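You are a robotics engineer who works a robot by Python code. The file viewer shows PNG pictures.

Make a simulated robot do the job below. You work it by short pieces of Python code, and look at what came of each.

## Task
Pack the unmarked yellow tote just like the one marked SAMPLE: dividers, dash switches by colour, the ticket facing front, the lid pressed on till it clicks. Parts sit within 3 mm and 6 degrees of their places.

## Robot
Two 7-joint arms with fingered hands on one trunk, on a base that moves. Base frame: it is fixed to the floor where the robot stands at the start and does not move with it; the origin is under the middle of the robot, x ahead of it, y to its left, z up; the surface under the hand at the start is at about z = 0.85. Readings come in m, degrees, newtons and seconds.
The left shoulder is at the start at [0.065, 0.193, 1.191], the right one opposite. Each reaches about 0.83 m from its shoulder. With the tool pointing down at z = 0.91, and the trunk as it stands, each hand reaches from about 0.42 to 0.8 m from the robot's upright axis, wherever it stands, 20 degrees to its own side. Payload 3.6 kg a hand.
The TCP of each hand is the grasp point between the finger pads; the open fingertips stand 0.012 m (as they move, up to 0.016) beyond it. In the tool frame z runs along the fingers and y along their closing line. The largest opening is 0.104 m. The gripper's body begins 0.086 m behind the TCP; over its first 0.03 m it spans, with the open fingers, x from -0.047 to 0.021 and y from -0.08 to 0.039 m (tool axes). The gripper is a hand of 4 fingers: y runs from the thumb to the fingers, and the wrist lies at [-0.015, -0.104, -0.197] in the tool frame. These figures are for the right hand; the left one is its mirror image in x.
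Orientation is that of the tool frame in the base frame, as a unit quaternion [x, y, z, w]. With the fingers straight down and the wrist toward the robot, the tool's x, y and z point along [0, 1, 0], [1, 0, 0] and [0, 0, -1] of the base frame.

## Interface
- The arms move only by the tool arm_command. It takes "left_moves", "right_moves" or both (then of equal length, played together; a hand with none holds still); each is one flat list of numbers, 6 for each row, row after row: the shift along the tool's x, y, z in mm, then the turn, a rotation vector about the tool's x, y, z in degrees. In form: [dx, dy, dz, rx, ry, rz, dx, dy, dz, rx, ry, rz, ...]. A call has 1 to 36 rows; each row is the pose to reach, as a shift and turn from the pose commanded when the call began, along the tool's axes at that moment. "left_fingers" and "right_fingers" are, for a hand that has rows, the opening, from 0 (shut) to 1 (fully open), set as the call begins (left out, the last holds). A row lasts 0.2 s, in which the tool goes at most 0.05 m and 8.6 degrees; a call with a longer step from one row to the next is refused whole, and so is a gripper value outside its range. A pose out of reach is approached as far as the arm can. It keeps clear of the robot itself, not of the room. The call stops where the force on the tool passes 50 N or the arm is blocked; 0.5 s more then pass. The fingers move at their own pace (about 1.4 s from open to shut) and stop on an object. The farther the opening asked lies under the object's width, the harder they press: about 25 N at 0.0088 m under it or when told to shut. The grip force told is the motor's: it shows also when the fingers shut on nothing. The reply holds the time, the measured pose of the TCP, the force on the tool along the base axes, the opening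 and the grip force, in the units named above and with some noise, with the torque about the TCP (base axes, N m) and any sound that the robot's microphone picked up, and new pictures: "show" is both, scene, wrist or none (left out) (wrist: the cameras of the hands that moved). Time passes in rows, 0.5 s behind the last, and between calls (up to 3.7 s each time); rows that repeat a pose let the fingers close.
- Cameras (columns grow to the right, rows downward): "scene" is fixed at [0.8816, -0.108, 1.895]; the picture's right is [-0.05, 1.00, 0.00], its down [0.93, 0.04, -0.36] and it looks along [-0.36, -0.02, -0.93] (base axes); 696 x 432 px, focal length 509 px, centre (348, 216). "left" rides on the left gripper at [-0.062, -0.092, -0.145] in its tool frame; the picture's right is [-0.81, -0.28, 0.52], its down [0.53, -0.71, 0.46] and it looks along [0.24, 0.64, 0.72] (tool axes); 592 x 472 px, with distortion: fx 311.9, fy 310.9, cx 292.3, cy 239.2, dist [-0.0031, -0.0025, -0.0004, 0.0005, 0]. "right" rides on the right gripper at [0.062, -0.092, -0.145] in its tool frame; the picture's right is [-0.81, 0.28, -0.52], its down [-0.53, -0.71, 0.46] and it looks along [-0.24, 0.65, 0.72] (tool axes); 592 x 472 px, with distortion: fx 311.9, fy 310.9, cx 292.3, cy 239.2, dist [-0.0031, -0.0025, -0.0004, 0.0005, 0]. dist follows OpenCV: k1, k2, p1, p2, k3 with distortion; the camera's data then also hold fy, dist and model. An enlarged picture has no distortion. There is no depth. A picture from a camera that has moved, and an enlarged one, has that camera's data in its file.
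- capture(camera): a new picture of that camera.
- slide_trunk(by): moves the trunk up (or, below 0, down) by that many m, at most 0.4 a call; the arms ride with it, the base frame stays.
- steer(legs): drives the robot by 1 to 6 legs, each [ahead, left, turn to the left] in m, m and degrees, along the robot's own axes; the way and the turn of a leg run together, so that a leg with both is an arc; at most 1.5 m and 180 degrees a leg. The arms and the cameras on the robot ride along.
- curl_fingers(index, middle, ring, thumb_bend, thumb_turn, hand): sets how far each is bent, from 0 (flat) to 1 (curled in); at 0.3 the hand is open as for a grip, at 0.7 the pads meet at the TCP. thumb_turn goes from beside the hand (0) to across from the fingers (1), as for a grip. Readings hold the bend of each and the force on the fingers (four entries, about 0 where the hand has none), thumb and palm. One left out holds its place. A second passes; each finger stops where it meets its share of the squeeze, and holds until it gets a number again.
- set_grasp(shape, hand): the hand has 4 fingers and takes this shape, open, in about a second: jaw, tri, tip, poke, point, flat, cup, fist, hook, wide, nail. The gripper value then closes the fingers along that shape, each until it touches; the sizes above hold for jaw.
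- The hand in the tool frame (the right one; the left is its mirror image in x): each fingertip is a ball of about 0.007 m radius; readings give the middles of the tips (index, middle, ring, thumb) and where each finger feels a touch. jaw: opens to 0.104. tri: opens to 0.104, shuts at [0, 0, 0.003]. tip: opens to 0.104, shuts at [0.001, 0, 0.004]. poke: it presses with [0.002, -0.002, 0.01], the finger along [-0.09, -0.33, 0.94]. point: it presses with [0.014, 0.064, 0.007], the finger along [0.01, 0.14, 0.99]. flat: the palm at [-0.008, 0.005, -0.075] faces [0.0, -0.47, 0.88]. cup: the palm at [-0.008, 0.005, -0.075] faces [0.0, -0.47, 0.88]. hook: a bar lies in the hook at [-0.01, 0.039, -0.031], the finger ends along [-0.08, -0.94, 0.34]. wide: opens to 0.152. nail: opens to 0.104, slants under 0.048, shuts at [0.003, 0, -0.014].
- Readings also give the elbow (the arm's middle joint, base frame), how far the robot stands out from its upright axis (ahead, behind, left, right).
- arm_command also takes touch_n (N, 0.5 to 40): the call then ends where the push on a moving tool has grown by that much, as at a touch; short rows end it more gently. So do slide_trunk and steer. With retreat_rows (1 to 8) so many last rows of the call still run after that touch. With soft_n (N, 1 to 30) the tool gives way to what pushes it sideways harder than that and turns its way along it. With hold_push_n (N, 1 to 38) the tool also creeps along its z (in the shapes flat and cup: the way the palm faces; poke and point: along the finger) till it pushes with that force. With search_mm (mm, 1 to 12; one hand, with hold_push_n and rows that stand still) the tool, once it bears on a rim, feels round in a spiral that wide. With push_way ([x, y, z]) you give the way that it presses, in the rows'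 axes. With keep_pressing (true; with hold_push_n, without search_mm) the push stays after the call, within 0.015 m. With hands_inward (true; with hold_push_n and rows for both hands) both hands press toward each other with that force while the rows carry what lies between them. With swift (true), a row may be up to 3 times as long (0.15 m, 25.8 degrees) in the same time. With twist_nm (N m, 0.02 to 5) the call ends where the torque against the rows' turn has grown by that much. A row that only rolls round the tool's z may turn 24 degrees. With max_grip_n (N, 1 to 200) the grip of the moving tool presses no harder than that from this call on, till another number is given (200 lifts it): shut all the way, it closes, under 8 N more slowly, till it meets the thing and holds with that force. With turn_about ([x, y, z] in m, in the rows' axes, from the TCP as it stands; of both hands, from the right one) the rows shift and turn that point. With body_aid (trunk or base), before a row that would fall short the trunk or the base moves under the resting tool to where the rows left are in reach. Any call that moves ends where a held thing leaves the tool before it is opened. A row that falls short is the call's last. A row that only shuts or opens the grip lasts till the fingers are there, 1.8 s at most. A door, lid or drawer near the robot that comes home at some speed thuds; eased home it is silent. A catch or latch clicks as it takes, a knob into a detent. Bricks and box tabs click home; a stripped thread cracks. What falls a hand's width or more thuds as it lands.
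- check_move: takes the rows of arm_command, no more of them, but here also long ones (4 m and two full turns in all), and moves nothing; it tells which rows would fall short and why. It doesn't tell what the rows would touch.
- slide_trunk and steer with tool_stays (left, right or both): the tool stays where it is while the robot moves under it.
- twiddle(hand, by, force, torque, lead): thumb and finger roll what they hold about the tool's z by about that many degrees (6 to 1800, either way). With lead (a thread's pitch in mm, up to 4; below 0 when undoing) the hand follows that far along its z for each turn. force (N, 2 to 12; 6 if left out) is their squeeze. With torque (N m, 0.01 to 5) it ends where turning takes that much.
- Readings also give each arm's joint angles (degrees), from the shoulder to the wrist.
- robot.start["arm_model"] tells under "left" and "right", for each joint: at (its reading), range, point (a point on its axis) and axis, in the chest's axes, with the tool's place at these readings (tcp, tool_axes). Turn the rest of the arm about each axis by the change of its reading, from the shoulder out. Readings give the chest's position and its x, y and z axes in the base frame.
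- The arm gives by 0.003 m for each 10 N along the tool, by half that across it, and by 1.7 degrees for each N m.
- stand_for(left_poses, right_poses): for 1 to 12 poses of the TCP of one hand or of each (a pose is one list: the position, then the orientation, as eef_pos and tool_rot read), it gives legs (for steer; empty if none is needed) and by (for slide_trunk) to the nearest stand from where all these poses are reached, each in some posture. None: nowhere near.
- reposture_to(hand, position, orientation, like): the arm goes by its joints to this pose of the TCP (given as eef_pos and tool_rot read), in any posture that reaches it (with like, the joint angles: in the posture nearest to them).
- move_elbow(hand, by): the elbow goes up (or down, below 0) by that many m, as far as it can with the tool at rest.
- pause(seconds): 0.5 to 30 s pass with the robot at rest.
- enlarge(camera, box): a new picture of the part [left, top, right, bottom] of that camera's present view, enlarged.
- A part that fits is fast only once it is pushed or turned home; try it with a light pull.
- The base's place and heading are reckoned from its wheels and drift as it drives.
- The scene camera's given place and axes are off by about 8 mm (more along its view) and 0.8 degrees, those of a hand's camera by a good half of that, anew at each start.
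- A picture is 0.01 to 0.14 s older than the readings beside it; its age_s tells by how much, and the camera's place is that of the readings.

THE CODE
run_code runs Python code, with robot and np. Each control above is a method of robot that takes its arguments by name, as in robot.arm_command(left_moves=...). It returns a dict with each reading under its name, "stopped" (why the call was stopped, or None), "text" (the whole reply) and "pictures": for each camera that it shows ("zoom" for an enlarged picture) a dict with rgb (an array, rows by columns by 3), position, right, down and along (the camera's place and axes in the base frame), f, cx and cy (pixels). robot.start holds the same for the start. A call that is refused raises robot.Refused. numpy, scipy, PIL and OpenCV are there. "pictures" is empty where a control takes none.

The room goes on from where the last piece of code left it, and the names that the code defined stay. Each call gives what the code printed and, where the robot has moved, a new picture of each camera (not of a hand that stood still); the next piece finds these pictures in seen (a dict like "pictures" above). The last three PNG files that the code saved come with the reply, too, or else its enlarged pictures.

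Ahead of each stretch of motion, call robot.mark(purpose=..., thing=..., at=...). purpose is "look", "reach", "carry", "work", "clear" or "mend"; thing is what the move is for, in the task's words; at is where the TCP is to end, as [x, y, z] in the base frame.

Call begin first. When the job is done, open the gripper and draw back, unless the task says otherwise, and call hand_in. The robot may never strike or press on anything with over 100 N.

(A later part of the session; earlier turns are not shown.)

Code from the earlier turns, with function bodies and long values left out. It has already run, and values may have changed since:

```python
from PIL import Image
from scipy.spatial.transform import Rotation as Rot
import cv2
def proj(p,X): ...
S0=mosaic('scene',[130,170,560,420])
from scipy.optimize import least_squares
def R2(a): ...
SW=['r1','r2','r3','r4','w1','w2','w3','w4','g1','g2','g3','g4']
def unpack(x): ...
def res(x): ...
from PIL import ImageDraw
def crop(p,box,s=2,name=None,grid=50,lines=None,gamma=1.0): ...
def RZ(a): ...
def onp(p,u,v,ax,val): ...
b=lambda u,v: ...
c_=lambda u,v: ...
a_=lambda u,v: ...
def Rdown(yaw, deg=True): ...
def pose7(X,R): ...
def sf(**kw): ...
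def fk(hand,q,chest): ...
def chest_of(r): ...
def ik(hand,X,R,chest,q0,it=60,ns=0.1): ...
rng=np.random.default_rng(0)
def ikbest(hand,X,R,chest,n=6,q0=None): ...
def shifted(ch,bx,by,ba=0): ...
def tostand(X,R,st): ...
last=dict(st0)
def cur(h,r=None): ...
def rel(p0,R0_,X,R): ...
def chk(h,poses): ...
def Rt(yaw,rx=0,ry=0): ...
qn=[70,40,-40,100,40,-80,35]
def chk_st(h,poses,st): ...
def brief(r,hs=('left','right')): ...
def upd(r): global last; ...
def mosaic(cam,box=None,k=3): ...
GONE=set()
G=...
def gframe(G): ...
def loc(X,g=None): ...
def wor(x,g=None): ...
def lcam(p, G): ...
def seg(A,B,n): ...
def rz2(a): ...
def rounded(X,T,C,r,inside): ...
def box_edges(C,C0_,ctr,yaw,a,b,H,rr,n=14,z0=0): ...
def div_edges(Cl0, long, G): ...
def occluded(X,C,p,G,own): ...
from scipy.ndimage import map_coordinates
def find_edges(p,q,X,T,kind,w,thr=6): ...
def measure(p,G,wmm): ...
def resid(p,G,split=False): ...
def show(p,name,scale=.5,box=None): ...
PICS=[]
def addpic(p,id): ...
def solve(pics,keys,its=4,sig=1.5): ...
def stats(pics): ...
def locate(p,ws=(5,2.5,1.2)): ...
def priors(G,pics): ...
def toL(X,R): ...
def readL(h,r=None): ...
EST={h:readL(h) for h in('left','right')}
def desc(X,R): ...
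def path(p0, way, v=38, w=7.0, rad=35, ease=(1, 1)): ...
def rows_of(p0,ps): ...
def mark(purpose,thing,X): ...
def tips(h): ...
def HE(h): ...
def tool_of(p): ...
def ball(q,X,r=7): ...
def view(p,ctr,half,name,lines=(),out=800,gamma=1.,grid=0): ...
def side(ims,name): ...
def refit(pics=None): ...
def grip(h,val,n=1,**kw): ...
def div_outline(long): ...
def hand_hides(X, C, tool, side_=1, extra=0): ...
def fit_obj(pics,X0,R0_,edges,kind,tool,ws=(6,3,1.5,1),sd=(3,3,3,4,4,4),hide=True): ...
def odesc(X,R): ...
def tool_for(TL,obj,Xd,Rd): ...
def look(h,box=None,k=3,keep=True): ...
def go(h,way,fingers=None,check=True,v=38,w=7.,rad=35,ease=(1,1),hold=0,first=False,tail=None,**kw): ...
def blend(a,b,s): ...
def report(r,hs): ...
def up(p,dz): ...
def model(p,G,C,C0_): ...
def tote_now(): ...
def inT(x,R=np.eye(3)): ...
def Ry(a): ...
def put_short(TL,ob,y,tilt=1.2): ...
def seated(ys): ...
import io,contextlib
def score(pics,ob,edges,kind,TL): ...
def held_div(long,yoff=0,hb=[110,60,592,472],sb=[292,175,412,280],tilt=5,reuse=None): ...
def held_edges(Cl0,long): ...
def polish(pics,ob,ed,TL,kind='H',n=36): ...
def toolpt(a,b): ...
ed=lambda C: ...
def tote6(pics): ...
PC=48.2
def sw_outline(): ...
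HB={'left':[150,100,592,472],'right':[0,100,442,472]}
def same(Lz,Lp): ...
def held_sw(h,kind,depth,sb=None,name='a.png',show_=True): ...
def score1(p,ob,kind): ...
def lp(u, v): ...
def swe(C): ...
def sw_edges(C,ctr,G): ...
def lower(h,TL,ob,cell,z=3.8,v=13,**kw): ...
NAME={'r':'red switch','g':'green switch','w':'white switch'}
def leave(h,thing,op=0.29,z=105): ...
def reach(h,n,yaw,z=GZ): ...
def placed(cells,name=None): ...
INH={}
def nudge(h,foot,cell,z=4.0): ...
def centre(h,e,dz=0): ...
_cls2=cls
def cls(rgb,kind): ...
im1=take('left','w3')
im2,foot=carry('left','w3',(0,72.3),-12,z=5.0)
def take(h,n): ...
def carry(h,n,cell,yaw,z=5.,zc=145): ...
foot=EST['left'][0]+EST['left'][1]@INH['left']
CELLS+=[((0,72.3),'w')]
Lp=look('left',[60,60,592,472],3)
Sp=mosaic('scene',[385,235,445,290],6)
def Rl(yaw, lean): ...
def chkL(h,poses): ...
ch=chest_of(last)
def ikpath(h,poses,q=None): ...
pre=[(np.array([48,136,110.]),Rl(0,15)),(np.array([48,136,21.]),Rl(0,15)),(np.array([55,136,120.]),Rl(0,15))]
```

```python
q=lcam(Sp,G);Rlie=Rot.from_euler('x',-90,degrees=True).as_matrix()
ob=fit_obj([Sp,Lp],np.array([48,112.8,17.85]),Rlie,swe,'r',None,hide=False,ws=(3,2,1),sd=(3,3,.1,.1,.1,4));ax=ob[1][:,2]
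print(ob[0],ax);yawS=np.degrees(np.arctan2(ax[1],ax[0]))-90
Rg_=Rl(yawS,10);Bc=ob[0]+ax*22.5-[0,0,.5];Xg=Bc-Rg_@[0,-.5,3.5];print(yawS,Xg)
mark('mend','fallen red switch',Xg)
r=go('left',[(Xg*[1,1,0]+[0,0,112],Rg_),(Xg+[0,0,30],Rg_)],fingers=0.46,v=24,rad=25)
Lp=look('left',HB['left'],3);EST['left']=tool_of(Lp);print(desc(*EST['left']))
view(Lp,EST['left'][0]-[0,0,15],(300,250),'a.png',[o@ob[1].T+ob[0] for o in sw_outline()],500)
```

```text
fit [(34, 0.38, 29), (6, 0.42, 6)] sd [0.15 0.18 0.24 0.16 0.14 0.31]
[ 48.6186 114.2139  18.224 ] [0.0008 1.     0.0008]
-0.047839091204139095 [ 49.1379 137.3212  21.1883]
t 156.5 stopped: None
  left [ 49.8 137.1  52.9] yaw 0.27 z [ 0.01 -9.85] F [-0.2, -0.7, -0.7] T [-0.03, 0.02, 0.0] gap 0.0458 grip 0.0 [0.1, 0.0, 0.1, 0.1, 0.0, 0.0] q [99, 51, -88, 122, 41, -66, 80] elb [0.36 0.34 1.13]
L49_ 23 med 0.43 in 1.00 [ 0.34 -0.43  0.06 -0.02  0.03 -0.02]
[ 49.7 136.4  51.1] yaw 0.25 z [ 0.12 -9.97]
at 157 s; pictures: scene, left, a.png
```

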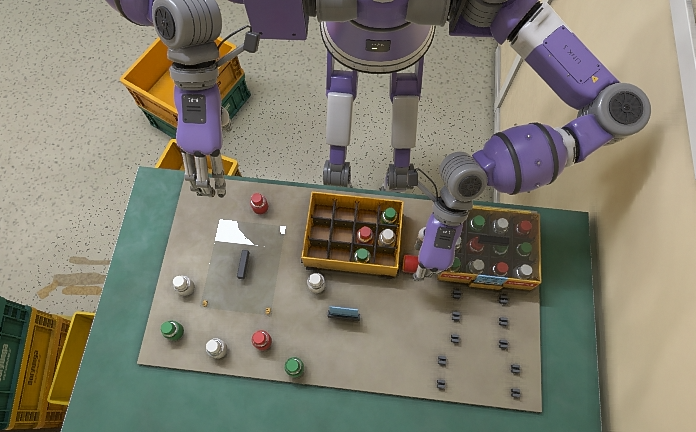

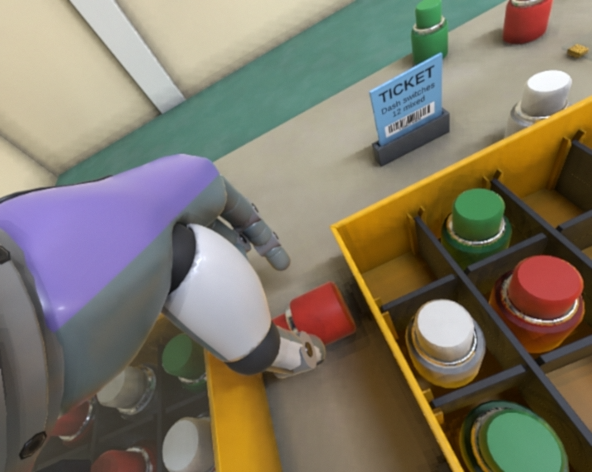

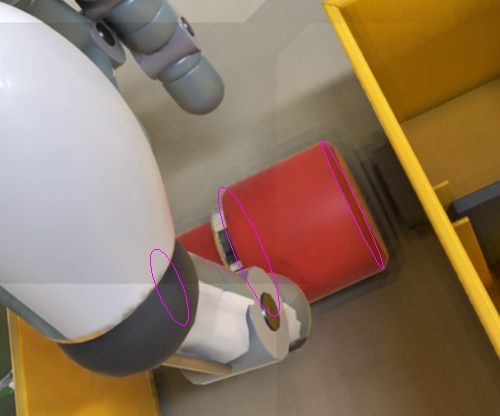

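```python
Xg=Xg+[0,-1.5,0]
r=go('left',[(Xg,Rg_)],v=5,touch_n=3)
if not r['stopped']: r=grip('left',0,max_grip_n=10)
Lp=look('left',HB['left'],3);EST['left']=tool_of(Lp);print(desc(*EST['left']))
view(Lp,EST['left'][0],(300,250),'a.png',[o@ob[1].T+ob[0] for o in sw_outline()],500)
```

```text
t 158.5 stopped: None
  left [ 49.  136.6  22.1] yaw 0.26 z [-0.07 -9.77] F [0.5, -0.1, 0.3] T [0.03, 0.02, 0.01] gap 0.0458 grip 0.1 [0.1, 0.0, 0.1, 0.0, 0.0, 0.0] q [95, 50, -89, 120, 37, -64, 80] elb [0.36 0.33 1.11]
t 160.0 stopped: None
  left [ 49.2 136.8  22.4] yaw 0.27 z [ 0.01 -9.85] F [-0.4, 0.1, -0.1] T [0.0, -0.02, 0.01] gap 0.0314 grip 10.2 [9.1, 0.1, 0.0, 0.0, 9.1, 0.1] q [95, 50, -89, 120, 37, -64, 80] elb [0.36 0.33 1.11]
   left_mean force [0.07, -0.11, -0.04]
   left_touch [[0.0001, 0.0185, 0.0045], None, None, [0.0, -0.0173, 0.0024]]
   right_mean force [0.04, 0.02, -0.07]
left tip [[0.3, 23.5, 4.7], [7.9, -3.2, -53.7], [24.8, -7.3, -61.6], [0.5, -21.4, 3.6]] [0.57, 0.97, 0.99, 0.58, 1.0]
L50_ 16 med 0.18 in 1.00 [ 0.36 -0.82  0.53 -0.03 -0.05 -0.03]
[ 49.4 136.8  22. ] yaw 0.14 z [ 0.01 -9.95]
at 160 s; pictures: scene, left, a.png
```

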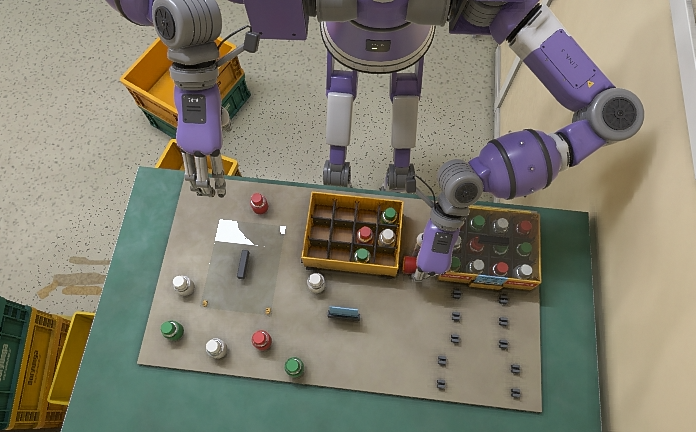

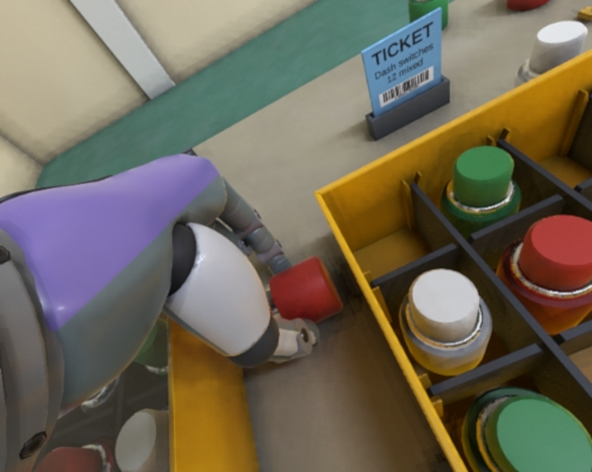

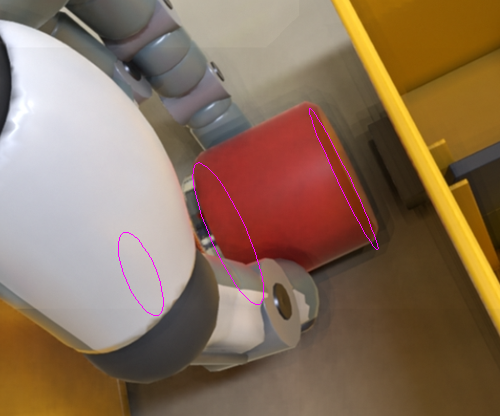

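```python
XS=np.array([235,272,44.]);RS=Rl(0,-62)
mark('mend','fallen red switch',XS-[0,0,16])
way=[(EST['left'][0]*[1,1,0]+[0,0,122],EST['left'][1]),(np.array([165,190,125.]),Rl(0,-22)),(XS+[0,0,50],RS),(XS,RS)]
ps=path(EST['left'],way,22,6,25);print(np.array([X+R@[-63,-93,-147] for X,R in ps])[-9:].round(0).tolist())
r=go('left',way,v=22,w=6,rad=25);tips('left')
Lp=look('left',[0,0,592,472],3);TL=tool_of(Lp);EST['left']=TL;print(desc(*TL))
Sp=mosaic('scene',[420,320,536,392],6)
Rs_=Rot.from_euler('x',-18,degrees=True).as_matrix()
ob2=fit_obj([Lp,Sp],TL[0]+TL[1]@[0,0,3.5]-Rs_@[0,0,22],Rs_,swe,'r',None,hide=False,ws=(4,2,1));print(odesc(*ob2))
ol=[o@ob2[1].T+ob2[0] for o in sw_outline()]
side([view(Lp,TL[0],(250,220),None,ol,450),view(Sp,TL[0]+[0,-20,0],(200,176),None,ol,450)],'a.png')
```

```text
[[99.0, 82.0, 192.0], [109.0, 87.0, 173.0], [119.0, 93.0, 154.0], [129.0, 100.0, 134.0], [135.0, 105.0, 113.0], [141.0, 112.0, 93.0], [142.0, 113.0, 74.0], [142.0, 113.0, 62.0], [142.0, 113.0, 57.0]]
t 164.8 stopped: None
  left [234.7 271.3  42.4] yaw -0.58 z [ 0.53 50.55] F [-0.5, -0.1, 0.2] T [0.01, -0.02, -0.04] gap 0.0311 grip 10.3 [8.9, 0.1, 0.0, 0.0, 8.9, 0.1] q [107, 11, -114, 57, 27, -81, 43] elb [0.46 0.15 1.13]
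   left_touch [[-0.0005, 0.0196, 0.0038], None, None, [-0.0001, -0.0169, 0.0037]]
left tip [[0.3, 23.5, 4.7], [7.4, -3.3, -58.5], [24.9, -5.3, -64.3], [0.5, -21.4, 3.6]] [0.57, 1.0, 1.0, 0.58, 1.0]
L51_ 13 med 0.31 in 0.92 [ 0.34 -0.05  0.86  0.01 -0.06 -0.01]
[234.2 270.2  42.6] yaw -0.50 z [ 0.47 50.61]
  fit [(20, 0.22, 19), (28, 0.22, 27)] sd [0.17 0.27 0.07 0.4  1.76 5.44]
[237.1 268.5  17.6] turn(x,y,z) [-17.59  -0.04   0.01]
at 165 s; pictures: scene, left, a.png
```

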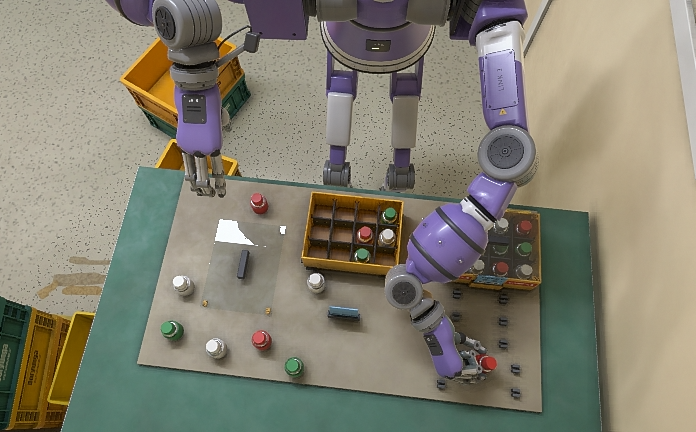

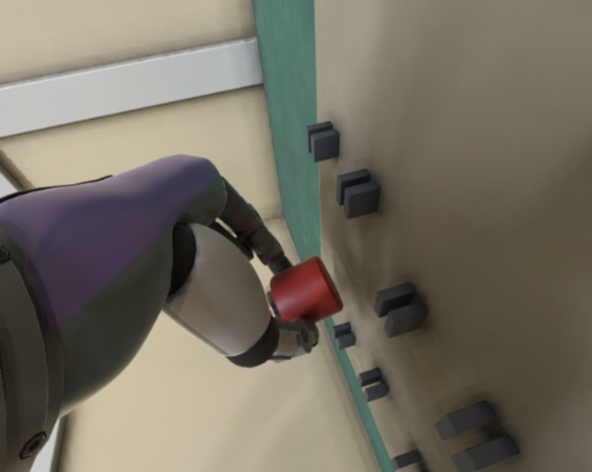

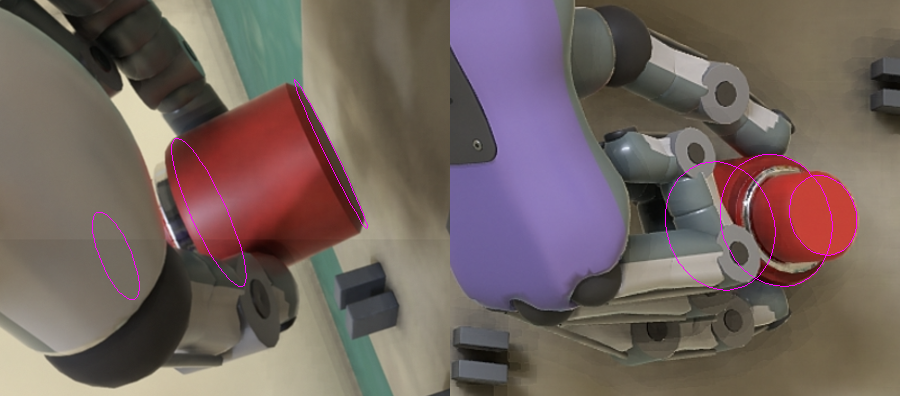

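```python
r=go('left',[(TL[0]+[0,0,-15],TL[1])],v=3,touch_n=2)
p=EST['left']
mark('clear','fallen red switch',p[0]+[0,-30,45])
r=go('left',[(p[0]+[0,-14,8],p[1]),(p[0]+[0,-30,62],Rl(0,-45))],fingers=0.52,first=True,v=16,rad=10)
```

```text
t 166.7 stopped: None
  left [236.2 271.7  28.5] yaw -0.46 z [ 0.42 50.49] F [0.7, -0.1, 0.7] T [-0.03, -0.01, -0.03] gap 0.0309 grip 9.8 [9.2, 0.0, 0.0, 0.0, 9.2, 0.0] q [105, 10, -114, 54, 26, -80, 43] elb [0.46 0.14 1.12]
   left_touch [[-0.0002, 0.0186, 0.0034], None, None, [0.0008, -0.0165, 0.0037]]
t 169.8 stopped: None
  left [235.5 241.1  90.8] yaw 0.05 z [ 0.04 40.47] F [-1.1, 0.4, -0.5] T [0.01, 0.02, 0.02] gap 0.0533 grip 0.0 [0.0, 0.1, 0.1, 0.0, 0.0, 0.0] q [114, 18, -104, 67, 37, -81, 43] elb [0.46 0.18 1.17]
at 170 s; pictures: scene, left
```

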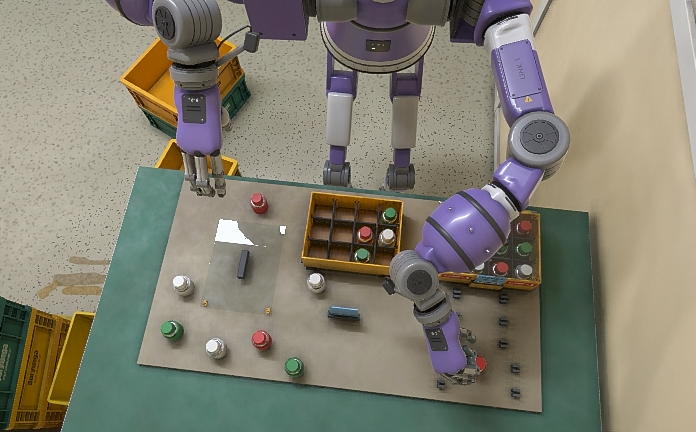

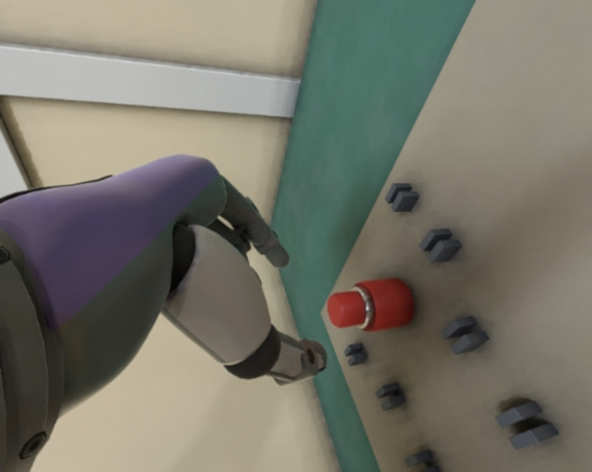

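```python
Lp=look('left',[200,100,592,472],3);TL=tool_of(Lp);EST['left']=blend(TL,EST['left'],.5)
Sp=mosaic('scene',[420,320,536,392],6)
ob=fit_obj([Lp,Sp],np.array([238,269,0.]),np.eye(3),swe,'r',None,hide=False,ws=(5,3,1.5,1),sd=(5,5,.05,.05,.05,.05));print(odesc(*ob))
G['r2x0'],G['r2y0']=G['r2x'],G['r2y'];G['r2x'],G['r2y']=ob[0][:2];del G['r2x0'],G['r2y0']
for p in PICS: p['gone']=p['gone']|{'r2'}
X=np.r_[ob[0][:2],49.];mark('reach','red switch',X)
r=go('left',[(X+[0,-4,52],Rt(-25)),(X,Rt(-25))],fingers=0.35,v=20,w=6,rad=12)
Lp=look('left',HB['left'],3);TL=tool_of(Lp);EST['left']=TL
Lz=same(mosaic('left',[262,250,410,368],5),Lp)
ob=fit_obj([Lz],ob[0],np.eye(3),swe,'r',TL,hide=False,ws=(2.5,1.5,1),sd=(2,2,.05,.05,.05,.05));e=(ob[0]-TL[0])@TL[1];print(desc(*TL),'switch in tool',e.round(1))
im,_=placed(CELLS)
side([view(Lz,ob[0]+[0,0,35],(250,220),None,[o+ob[0] for o in sw_outline()],420),im],'a.png')
```

```text
L52_ 19 med 0.23 in 1.00 [ 0.31 -0.21 -0.04 -0.03 -0.02 -0.02]
  fit [(50, 0.61, 50), (19, 0.65, 16)] sd [0.08 0.12 0.07 0.07 0.08 0.07]
[237.7 267.4   0. ] turn(x,y,z) [-0.01  0.02  0.  ]
t 172.9 stopped: None
  left [237.6 267.2  49.7] yaw -25.06 z [-0.22 -0.29] F [0.8, -0.6, 0.3] T [0.01, 0.01, 0.01] gap 0.0369 grip 0.0 [0.1, 0.1, 0.0, 0.0, 0.1, 0.0] q [103, 36, -81, 56, 87, -49, -11] elb [0.42 0.27 1.14]
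L53_ 14 med 0.17 in 1.00 [ 0.4  -0.08  0.33 -0.01 -0.04 -0.  ]
  fit [(40, 0.42, 35)] sd [0.11 0.04 0.14 0.06 0.13 0.07]
[238.6 267.6  48.8] yaw -24.93 z [-0.14 -0.14] switch in tool [-0.9 -0.5 48.8]
tote [np.float64(0.84), np.float64(0.93), np.float64(0.03)] 47 0.17
r (0, 24.1) off 0.4 0.8 score 30
g (48.2, 24.1) off 0.2 -0.8 score 29
g (-48.2, 72.3) off 0.6 0.2 score 28
w (0, 72.3) off 0.4 -0.8 score 29
at 173 s; pictures: scene, left, a.png
```

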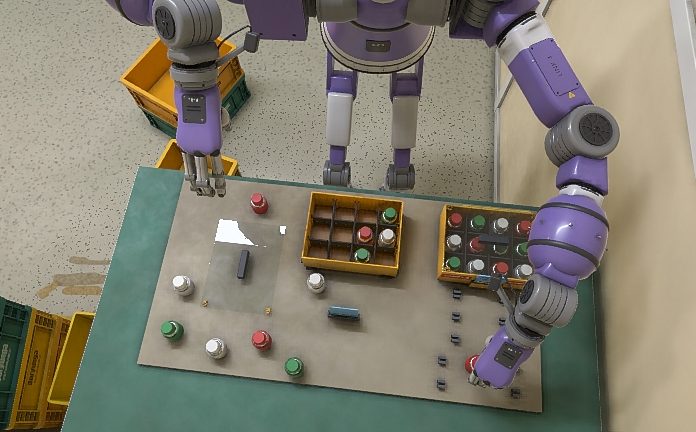

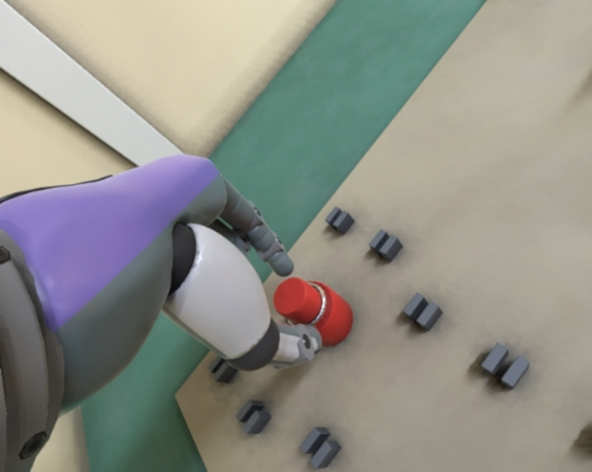

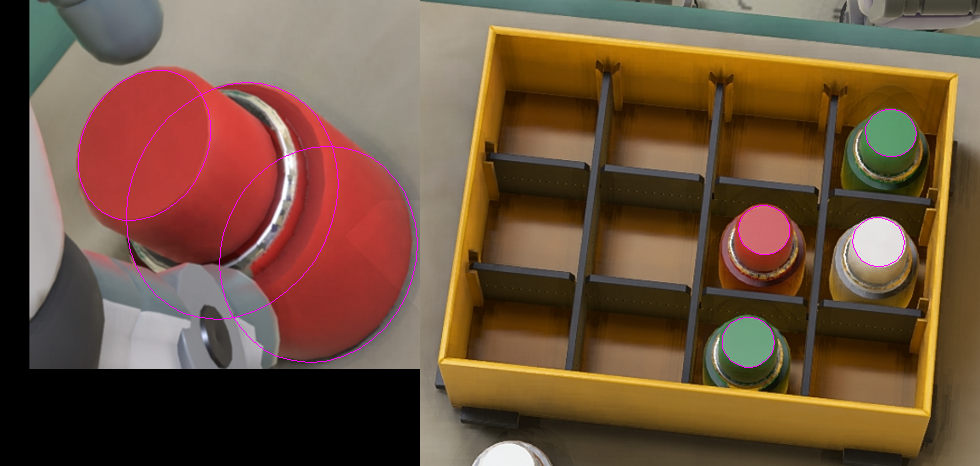

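```python
im1=take('left','r2')
im2,foot=carry('left','r2',(PC,72.3),-45,z=68.5-INH['left'][2])
side(im1[:1]+im2,'a.png')
```

```text
t 174.4 stopped: None
  left [237.5 267.1  49.8] yaw -24.96 z [0. 0.] F [0.4, 0.8, 0.8] T [0.0, 0.01, 0.01] gap 0.02 grip 8.9 [8.5, 0.1, 0.0, 0.1, 8.5, 0.0] q [103, 36, -81, 57, 87, -49, -11] elb [0.42 0.27 1.14]
   left_mean force [-0.24, 0.24, 0.11]
   left_touch [[-0.0009, 0.0098, 0.0039], None, None, [0.0004, -0.0132, 0.0027]]
   right_mean force [0.04, -0.1, -0.2]
left tip [[-0.9, 15.2, 4.1], [8.2, -4.3, -50.8], [25.4, -7.3, -60.4], [0.8, -18.9, 2.8]] [0.64, 0.96, 0.98, 0.61, 1.0]
L54_ 15 med 0.17 in 1.00 [ 0.39 -0.05  0.35 -0.01 -0.04  0.  ]
  fit [(38, 0.45, 34)] sd [0.09 0.05 0.09 0.06 0.14 0.07]
tool [238.6 267.5  48.9] yaw -24.91 z [-0.11 -0.1 ] switch [238.2 266.8   0. ] turn(x,y,z) [0.01 0.06 0.  ] in hand [-0.7  0.1 48.9]
t 179.1 stopped: None
  left [48.4 75.2 68. ] yaw -45.07 z [0. 0.] F [0.2, 0.7, -0.5] T [0.01, 0.0, 0.0] gap 0.017 grip 8.8 [8.0, 0.0, 0.0, 0.0, 8.0, 0.0] q [105, 43, -90, 113, 64, -53, 28] elb [0.4  0.3  1.14]
   left_touch [[-0.0001, 0.0107, 0.0041], None, None, [-0.0007, -0.0127, 0.0022]]
L55_ 44 med 0.40 in 0.84 [-0.32 -0.05  0.31 -0.04 -0.04  0.03]
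tool [49.8 73.6 66.8] yaw -45.00 z [ 0.04 -0.03] foot off [ 0.4 -0.2 14.6]
at 179 s; pictures: scene, left, a.png
```

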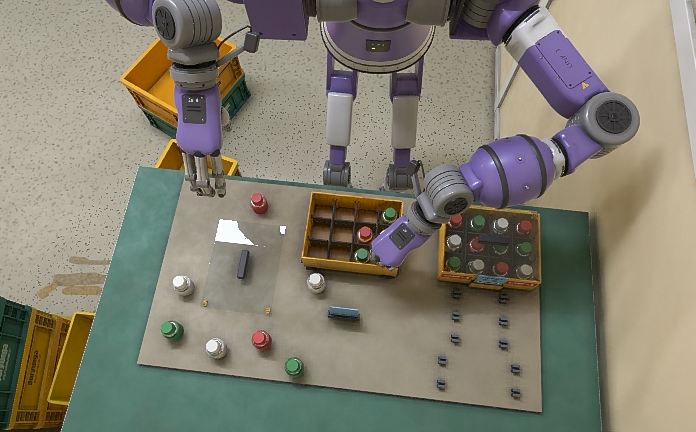

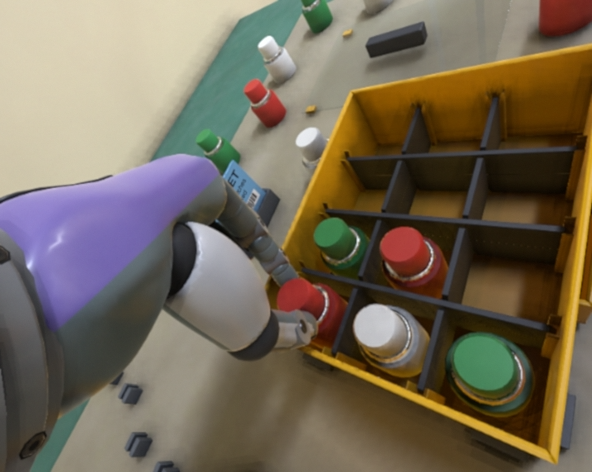

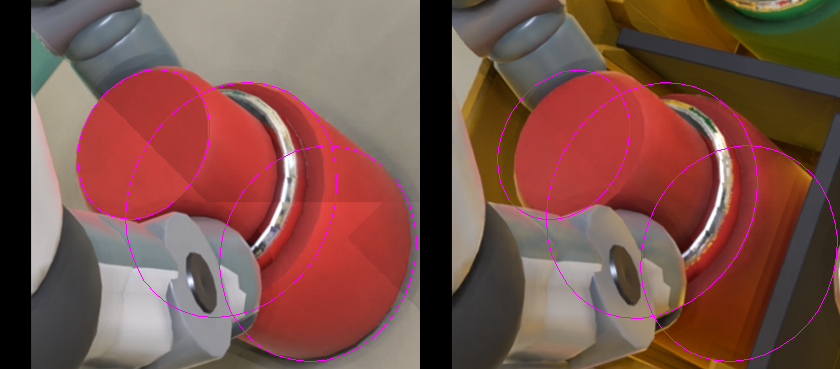

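```python
Lp=PICS[-1];TL=EST['left'];Lz=same(mosaic('left',[262,250,410,368],6),Lp)
Sp=mosaic('scene',[355,225,415,280],6)
def swe2(C):
    X,T=swe(C);return X,T
def fit_sw(pics,kind,piv,TL,n=30):
    best=None
    for i in range(n):
        R=Rot.from_rotvec(np.r_[rng.normal(size=2)*7,0],degrees=True).as_matrix()
        with contextlib.redirect_stdout(io.StringIO()) as f: o=fit_obj(pics,piv+rng.normal(size=3)-R@[0,0,45],R,swe,kind,TL,hide=False,ws=(2.5,1.5,1,1),sd=(4,4,3,8,8,1))
        s=sum(score1(p,o,kind) for p in pics)
        if best is None or s>best[0]: best=(s,o,f.getvalue())
    return best
_cls3=cls
def cls(rgb,kind):
    r,g,b=rgb[...,0],rgb[...,1],rgb[...,2]
    if kind=='R': return (r>2.35*g)&(r>1.7*b)
    return _cls3(rgb,kind)
s,ob,txt=fit_sw([Lz],'R',TL[0]-[0,0,3.5],TL);print(txt,s,odesc(*ob),'top in tool',((ob[0]+ob[1]@[0,0,G['hs']]-TL[0])@TL[1]).round(1))
ol=[o@ob[1].T+ob[0] for o in sw_outline()]
side([view(Lz,ob[0]+[0,0,35],(300,264),None,ol,640,gamma=.75),view(Sp,ob[0]+[0,0,30],(130,114),None,ol,500,gamma=.7)],'a.png')
```

```text
fit [(22, 0.32, 19)] sd [0.36 0.13 1.74 0.43 1.36 1.43]
 19 [56.  70.8 17.3] turn(x,y,z) [ -2.57 -10.91  -0.54] top in tool [-3.  -2.5 -3.4]
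at 179 s; pictures: a.png
```

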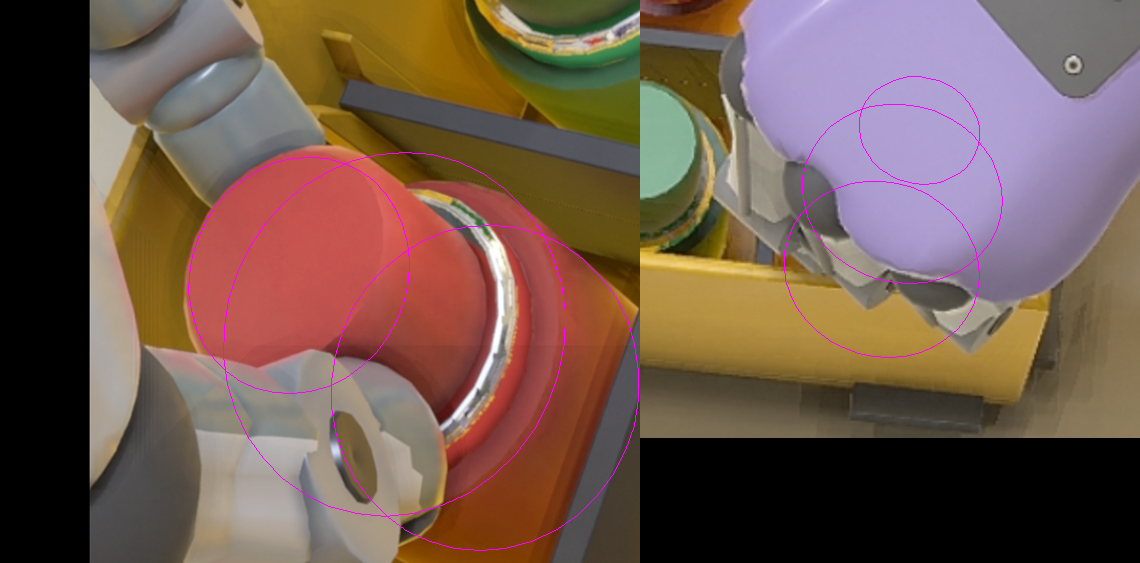

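```python
q=lcam(Lz,G);c_=proj(q,ob[0]+[0,0,35]).astype(int)
pk=lambda L:np.array([(c_[0]-300+(u+.5)*600/640-.5,c_[1]-264+(v+.5)*600/640-.5) for u,v in L])
face=pk([(192,300),(193,255),(215,205),(255,167),(305,152),(352,165),(378,205),(380,250),(362,300),(335,335)])
ring=pk([(440,193),(480,215),(505,255),(516,305),(510,360),(487,405),(455,437)])
sidep=pk([(540,217),(590,265),(630,302)])
th=np.linspace(0,2*np.pi,400);E=np.c_[np.cos(th),np.sin(th),0*th]
def f(x):
    R=Rot.from_rotvec(np.r_[x[3:5],0],degrees=True).as_matrix();r=[]
    for pts,rr,z in((face,x[5],G['hs']),(ring,x[6],37.0)):
        u=proj(q,(E*rr+[0,0,z])@R.T+x[:3]);r+=list(np.linalg.norm(u[None]-pts[:,None],axis=2).min(1))
    Cl=(q['position']-x[:3])@R;Xe,_=swe(Cl);best=None
    for a,b in((Xe[30],Xe[36]),(Xe[40],Xe[46])):
        A,B=proj(q,np.array([a,b])@R.T+x[:3]);t=(B-A)/np.linalg.norm(B-A);d=(sidep-A)@[-t[1],t[0]]
        if best is None or abs(d).sum()<abs(best).sum(): best=d
    return np.r_[r,best,(x[5]-10.45)/.1,(x[6]-14.7)/.15]
s=least_squares(f,np.r_[foot[:2],15,0,0,10.45,14.7],x_scale=1.,diff_step=None);print(s.x.round(2),np.abs(s.fun).mean().round(2),inT([PC,72.3,3.3])[0])
R=Rot.from_rotvec(np.r_[s.x[3:5],0],degrees=True).as_matrix()
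print('top in tool',((s.x[:3]+R@[0,0,G['hs']]-TL[0])@TL[1]).round(1),'middle',s.x[:3]+R@[0,0,22])
view(Lz,ob[0]+[0,0,35],(300,264),'a.png',[o@R.T+s.x[:3] for o in sw_outline()],560,gamma=.75)
```

```text
[43.6  76.31 18.25  4.01  3.18 10.19 14.39] 1.48 [49.0022 73.255   3.3   ]
top in tool [-3.  -1.5 -5.1] middle [44.8165 74.7686 40.1616]
at 179 s; pictures: a.png
```

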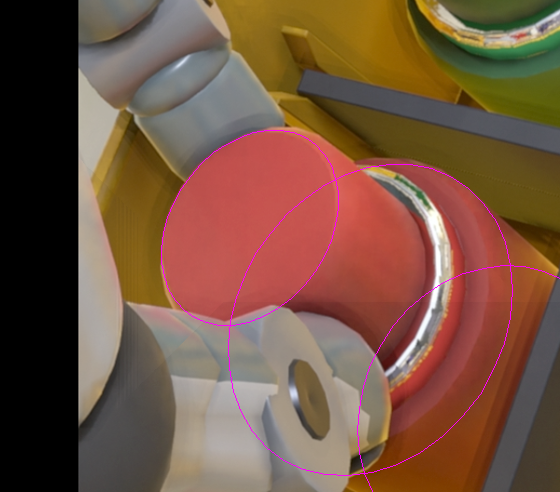

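```python
def grad_edges(p,q,X,T,w,sig=1.5):
    im=cv2.GaussianBlur(p['rgb'].astype(np.float32),(0,0),sig);u=proj(q,X);t=proj(q,X+T*.1)-u;t/=np.linalg.norm(t,axis=1)[:,None];n=np.c_[-t[:,1],t[:,0]]
    s=np.arange(-w-1,w+1.01,.5);prof=0
    for a in(-4,-2,0,2,4):
        U=u[:,None]+n[:,None]*s[None,:,None]+t[:,None]*a
        prof=prof+np.stack([map_coordinates(im[...,c],[U[...,1],U[...,0]],order=1) for c in range(3)],-1)/5
    gr=np.linalg.norm(prof[:,2:]-prof[:,:-2],axis=-1);sg=s[1:-1];i=np.clip((gr*np.exp(-.5*(sg/w)**2)).argmax(1),1,len(sg)-2);ii=np.arange(len(i))
    g0,g1,g2=gr[ii,i-1],gr[ii,i],gr[ii,i+1];off=sg[i]+.5*np.clip(.5*(g0-g2)/np.minimum(g0-2*g1+g2,-1e-6),-1,1)
    return u+n*off[:,None],n,g1
pa=PICS[-2];qa=lcam(pa,G);Ta=tool_of(pa);fa=np.array([238.2,266.8,0])
def tocam(q,X): return X
# both pictures, warped to one view of the hand
def hview(p,T,s=2400,half=330):
    q=lcam(p,G);c_=proj(q,T[0]+T[1]@[0,0,14]);k_=s/p['f'];M=np.array([[k_,0,half-k_*c_[0]],[0,k_,half-k_*c_[1]]])
    return Image.fromarray((255*(cv2.warpAffine(p['rgb'],M,(2*half,2*half),flags=cv2.INTER_CUBIC)/255.)**.75).astype(np.uint8))
A,B=hview(pa,Ta),hview(Lz,TL)
for im in(A,B):
    d=ImageDraw.Draw(im)
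    for u in range(0,660,110):
        for v in range(0,660,110): d.line([(u-4,v),(u+4,v)],fill=(0,255,255));d.line([(u,v-4),(u,v+4)],fill=(0,255,255))
side([A,B],'a.png');tips('left')
```

```text
left tip [[-0.9, 15.2, 4.1], [7.9, -2.0, -58.4], [25.2, -4.3, -64.8], [-1.7, -18.2, 3.0]] [0.63, 1.0, 1.0, 0.62, 1.0]
at 179 s; pictures: a.png
```

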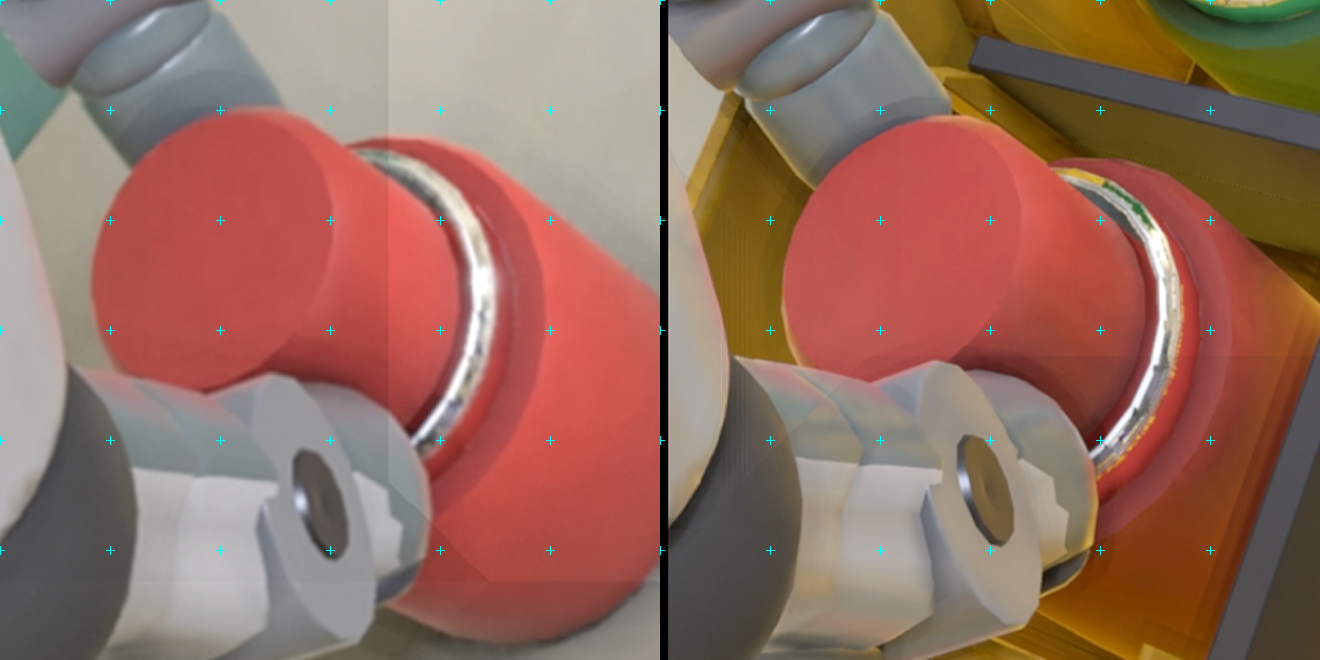

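```python
r=leave('left','red switch',op=0.265,z=112)
XP=np.array([130,250,210.]);mark('clear','red switch',XP)
r=go('left',[(XP,Rt(-45))],v=36)
CELLS+=[((PC,72.3),'r')]
im,_=placed(CELLS,'a.png')
X=np.array([G['w2x'],G['w2y'],150.])
ch=chest_of(last);o,Rg=gframe(G)
for nm,Xt,yaw in(('w2',X,75),('r1',np.array([G['r1x'],G['r1y'],170.]),70),('r4',np.array([G['r4x'],G['r4y'],170.]),25)):
    q,e,m,el=ik('right',wor(Xt),Rg@Rt(yaw),ch,qn,it=100);print(nm,q.round(0),e.round(4),el.round(2))
print(last['right_joint angles'],desc(*readL('right')))
print({n:(round(G[n+'x'],1),round(G[n+'y'],1)) for n in SW if n not in GONE})
```

```text
t 181.4 stopped: None
  left [ 49.2  74.1 113.9] yaw -45.07 z [0. 0.] F [-0.1, -0.5, 0.3] T [0.07, -0.01, 0.01] gap 0.0269 grip 0.0 [0.0, 0.1, 0.0, 0.0, 0.1, 0.1] q [109, 44, -86, 114, 70, -57, 27] elb [0.4  0.31 1.17]
t 183.6 stopped: None
  left [127.8 249.8 210.8] yaw -45.07 z [-0.06 -0.15] F [-0.4, 0.4, -0.3] T [0.01, 0.01, 0.04] gap 0.0263 grip 0.0 [0.0, 0.1, 0.1, 0.0, 0.0, 0.0] q [117, 53, -78, 87, 100, -67, -16] elb [0.36 0.35 1.2 ]
tote [np.float64(0.85), np.float64(0.99), np.float64(0.04)] 46 0.15
r (0, 24.1) off 0.4 0.8 score 30
g (48.2, 24.1) off 0.0 -0.6 score 29
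g (-48.2, 72.3) off 0.6 0.0 score 28
w (0, 72.3) off 0.4 -0.8 score 30
r (48.2, 72.3) off 2.4 1.2 score 30
w2 [ 96.  41. -58.  92.  92. -76. -27.] 0.0 [ 0.4  -0.46  1.12]
r1 [ 53.  85. -17. 127. 109. -68. -29.] 0.0 [ 0.2  -0.58  1.17]
r4 [ 99.  38. -54.  75.  65. -74.   7.] 0.0 [ 0.41 -0.45  1.14]
[22.5, 117.9, 30.0, 129.0, -81.5, 66.4, -126.4] [  -7.2 -214.6  315.2] yaw 3.69 z [ 0.09 -0.08]
{'r1': (np.float64(-50.3), np.float64(-213.1)), 'r4': (np.float64(238.3), np.float64(-156.8)), 'w1': (np.float64(147.3), np.float64(-336.9)), 'w2': (np.float64(110.9), np.float64(-64.7)), 'w4': (np.float64(264.3), np.float64(-242.8)), 'g1': (np.float64(239.5), np.float64(-337.9)), 'g2': (np.float64(281.8), np.float64(-84.3))}
at 184 s; pictures: scene, left, a.png
```

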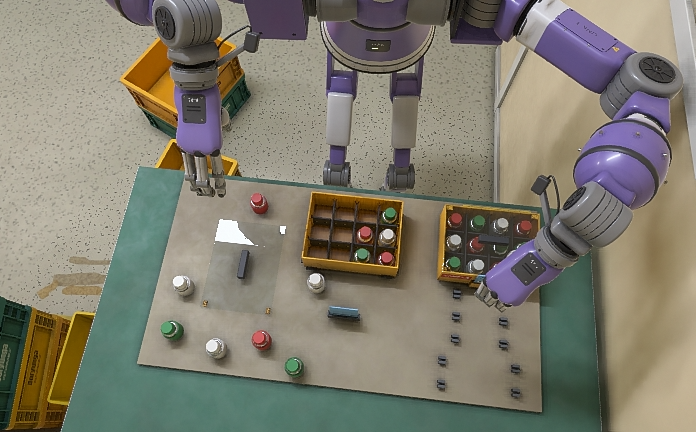

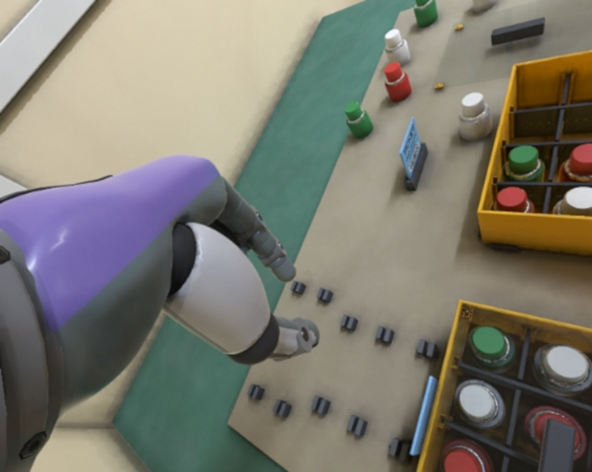

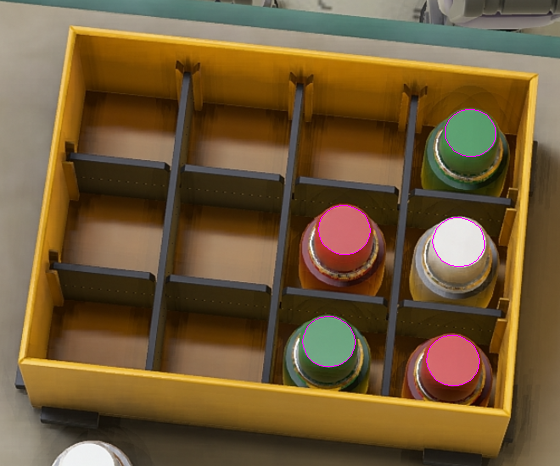

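```python
def cap_xy(Sp,c0,kind,rng_=5):
    q=lcam(Sp,G);th=np.radians(np.arange(0,360,6));E=np.c_[np.cos(th),np.sin(th),0*th]
    im=Sp['rgb'].astype(np.float32);g=im[...,{'r':0,'g':1,'w':2}[kind]]+(im[...,1] if kind=='r' else 0)+(im[...,0] if kind=='g' else 0);g=cv2.GaussianBlur(g,(0,0),.8)
    def sc(d):
        a=proj(q,c0+[d[0],d[1],0]+E*9.9);b=proj(q,c0+[d[0],d[1],0]+E*10.9)
        return np.sum(np.tanh((map_coordinates(g,[a[:,1],a[:,0]],order=1)-map_coordinates(g,[b[:,1],b[:,0]],order=1))/40))
    b=max(((dx,dy) for dx in np.arange(-rng_,rng_+.01,.4) for dy in np.arange(-rng_,rng_+.01,.4)),key=sc)
    b=max(((b[0]+dx,b[1]+dy) for dx in np.arange(-.5,.51,.05) for dy in np.arange(-.5,.51,.05)),key=sc)
    return np.array(b),sc(b)
pat=['rgwr','wrgg','gwrw'];ZT=3.2+G['hs']
for i,x in enumerate((-PC,0,PC)):
    s=''
    for j,y in enumerate((-72.3,-24.1,24.1,72.3)):
        c0=np.array([G['sx'],G['sy'],ZT])+rz2(G['sa'])@[x,y,0];d,sc=cap_xy(S0,c0,pat[i][j]);s+='  %s %5.2f %5.2f (%2.0f)'%(pat[i][j],*d,sc)
    print(s)
Sp=tote_now()
for cell,kind in CELLS: print(cell,kind,cap_xy(Sp,inT([*cell,ZT])[0],kind))
Lp=look('left',[330,0,592,472],3);Lz=same(mosaic('left',[470,130,592,250],6),Lp)
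print(tote6([Lp,Sp]))
for cell,kind in CELLS: 
    d,sc=cap_xy(Lz,inT([*cell,ZT])[0],kind);print('left cam',cell,kind,d,sc)
print(lcam(Lz,G)['position'])
view(Lz,np.array([25,50,57]),(300,250),'a.png',[o+inT([*cell,3.2])[0] for cell,_ in CELLS for o in sw_outline()[2:]],600)
```

```text
r -0.10  0.35 (56)  g -0.20  0.15 (50)  w -0.15 -0.05 (52)  r -0.20 -0.10 (48)
  w -0.40  0.30 (57)  r -0.30 -2.30 (15)  g  1.90  1.00 ( 5)  g -0.50 -0.10 (39)
  g -0.60  0.35 (54)  w -0.55  0.05 (49)  r -0.55 -0.05 (50)  w -0.65 -0.35 (48)
tote [np.float64(0.85), np.float64(0.99), np.float64(0.04)] 46 0.15
(0, 24.1) r (array([0.45, 0.75]), np.float32(58.32431))
(48.2, 24.1) g (array([ 0.2 , -0.75]), np.float32(58.10202))
(-48.2, 72.3) g (array([0.55, 0.35]), np.float32(53.643906))
(0, 72.3) w (array([ 0.45, -0.5 ]), np.float32(51.877098))
(48.2, 72.3) r (array([2.45, 1.05]), np.float32(58.737453))
L56_ 122 med 0.28 in 0.97 [ 0.76  0.66  0.17  0.04 -0.06  0.02]
  fit [(28, 0.11, 28), (46, 0.14, 45)] sd [0.16 0.14 0.17 0.14 0.2  0.05]
tote [0.9 1.  0.1] turn(x,y,z) [ 0.06 -0.02 -0.  ]
(array([0.8913, 1.0364, 0.052 ]), array([[ 1.    ,  0.    , -0.0004],
       [-0.    ,  1.    , -0.001 ],
       [ 0.0004,  0.001 ,  1.    ]]))
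left cam (0, 24.1) r [1.15 0.25] 32.603783
left cam (48.2, 24.1) g [ 0.2 -1.5] 49.363163
left cam (-48.2, 72.3) g [-5.5 -5.5] 0.0
left cam (0, 72.3) w [ 1.3  -0.65] 41.738487
left cam (48.2, 72.3) r [2.5  0.35] 56.736465
[ 18.2135 270.8345 357.4022]
at 184 s; pictures: a.png
```

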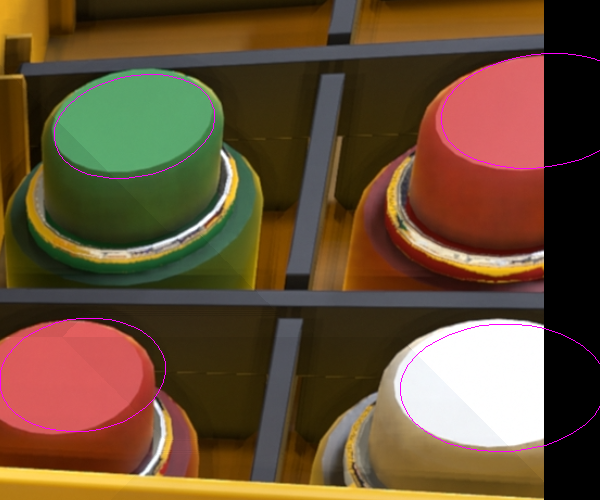

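```python
ZT=4.2+G['hs'];PC=48.05;Y1,Y2=24.0,72.05
CELLS=[((0,Y1),'r'),((PC,Y1),'g'),((-PC,Y2),'g'),((0,Y2),'w'),((PC,Y2),'r')]
for cell,kind in CELLS: print(cell,kind,cap_xy(Sp,inT([*cell,ZT])[0],kind)[0],cap_xy(Lz,inT([*cell,ZT])[0],kind)[0])
d,_=cap_xy(Sp,inT([PC,Y2,ZT])[0],'r');cap0=inT([PC,Y2,ZT])[0]+np.r_[d,0];print(cap0)
EST['left']=tool_of(Lp)
X=np.array([cap0[0]-11.75-6.3-3+30,cap0[1],ZT-4.5+3])
mark('mend','red switch',X)
r=go('left',[(X+[0,0,62],Rt(0)),(X,Rt(0))],fingers=0.45,v=30,rad=28);tips('left')
def capnow():
    Lp=look('left',HB['left'],3);TL=tool_of(Lp);EST['left']=TL
    Lz=same(mosaic('left',[240,260,400,400],6),Lp);return Lp,Lz,TL
Lp,Lz,TL=capnow();print(desc(*TL));th_=TL[0]+TL[1]@(Lp['tips'][3]*1000);print('thumb',th_)
d,sc=cap_xy(Lz,cap0,'r',3);print(d,sc)
view(Lz,cap0,(330,300),'a.png',[o+cap0-[0,0,G['hs']] for o in sw_outline()[2:]]+[ball(lcam(Lz,G),th_,6.3)],600)
```

```text
(0, 24.0) r [0.8  0.85] [1.2  1.15]
(48.05, 24.0) g [ 0.65 -0.65] [ 0.25 -0.6 ]
(-48.05, 72.05) g [0.8  0.55] [-5.5 -5.5]
(0, 72.05) w [ 0.85 -0.3 ] [1.4  0.15]
(48.05, 72.05) r [2.9 1.3] [2.5 1.3]
[51.756  74.371  58.1378]
t 186.3 stopped: None
  left [61.3 74.8 57.1] yaw -0.12 z [-0.09  0.24] F [0.5, -0.3, -0.3] T [0.01, -0.03, -0.01] gap 0.0428 grip 0.2 [0.0, 0.0, 0.0, 0.0, 0.0, 0.0] q [108, 33, -95, 116, 42, -80, 85] elb [0.43 0.26 1.15]
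left tip [[-0.7, 30.3, 3.8], [8.8, -4.1, -47.2], [24.9, -7.3, -55.1], [0.3, -30.6, 3.0]] [0.52, 0.93, 0.95, 0.53, 1.0]
L57_ 30 med 0.36 in 0.97 [-0.35  0.53  0.24  0.02 -0.02  0.01]
[61.7 74.2 56. ] yaw -0.01 z [-0.02  0.28]
thumb [31.0654 74.551  52.9685]
[ 0.1  -1.95] 26.152082
at 186 s; pictures: scene, left, a.png
```

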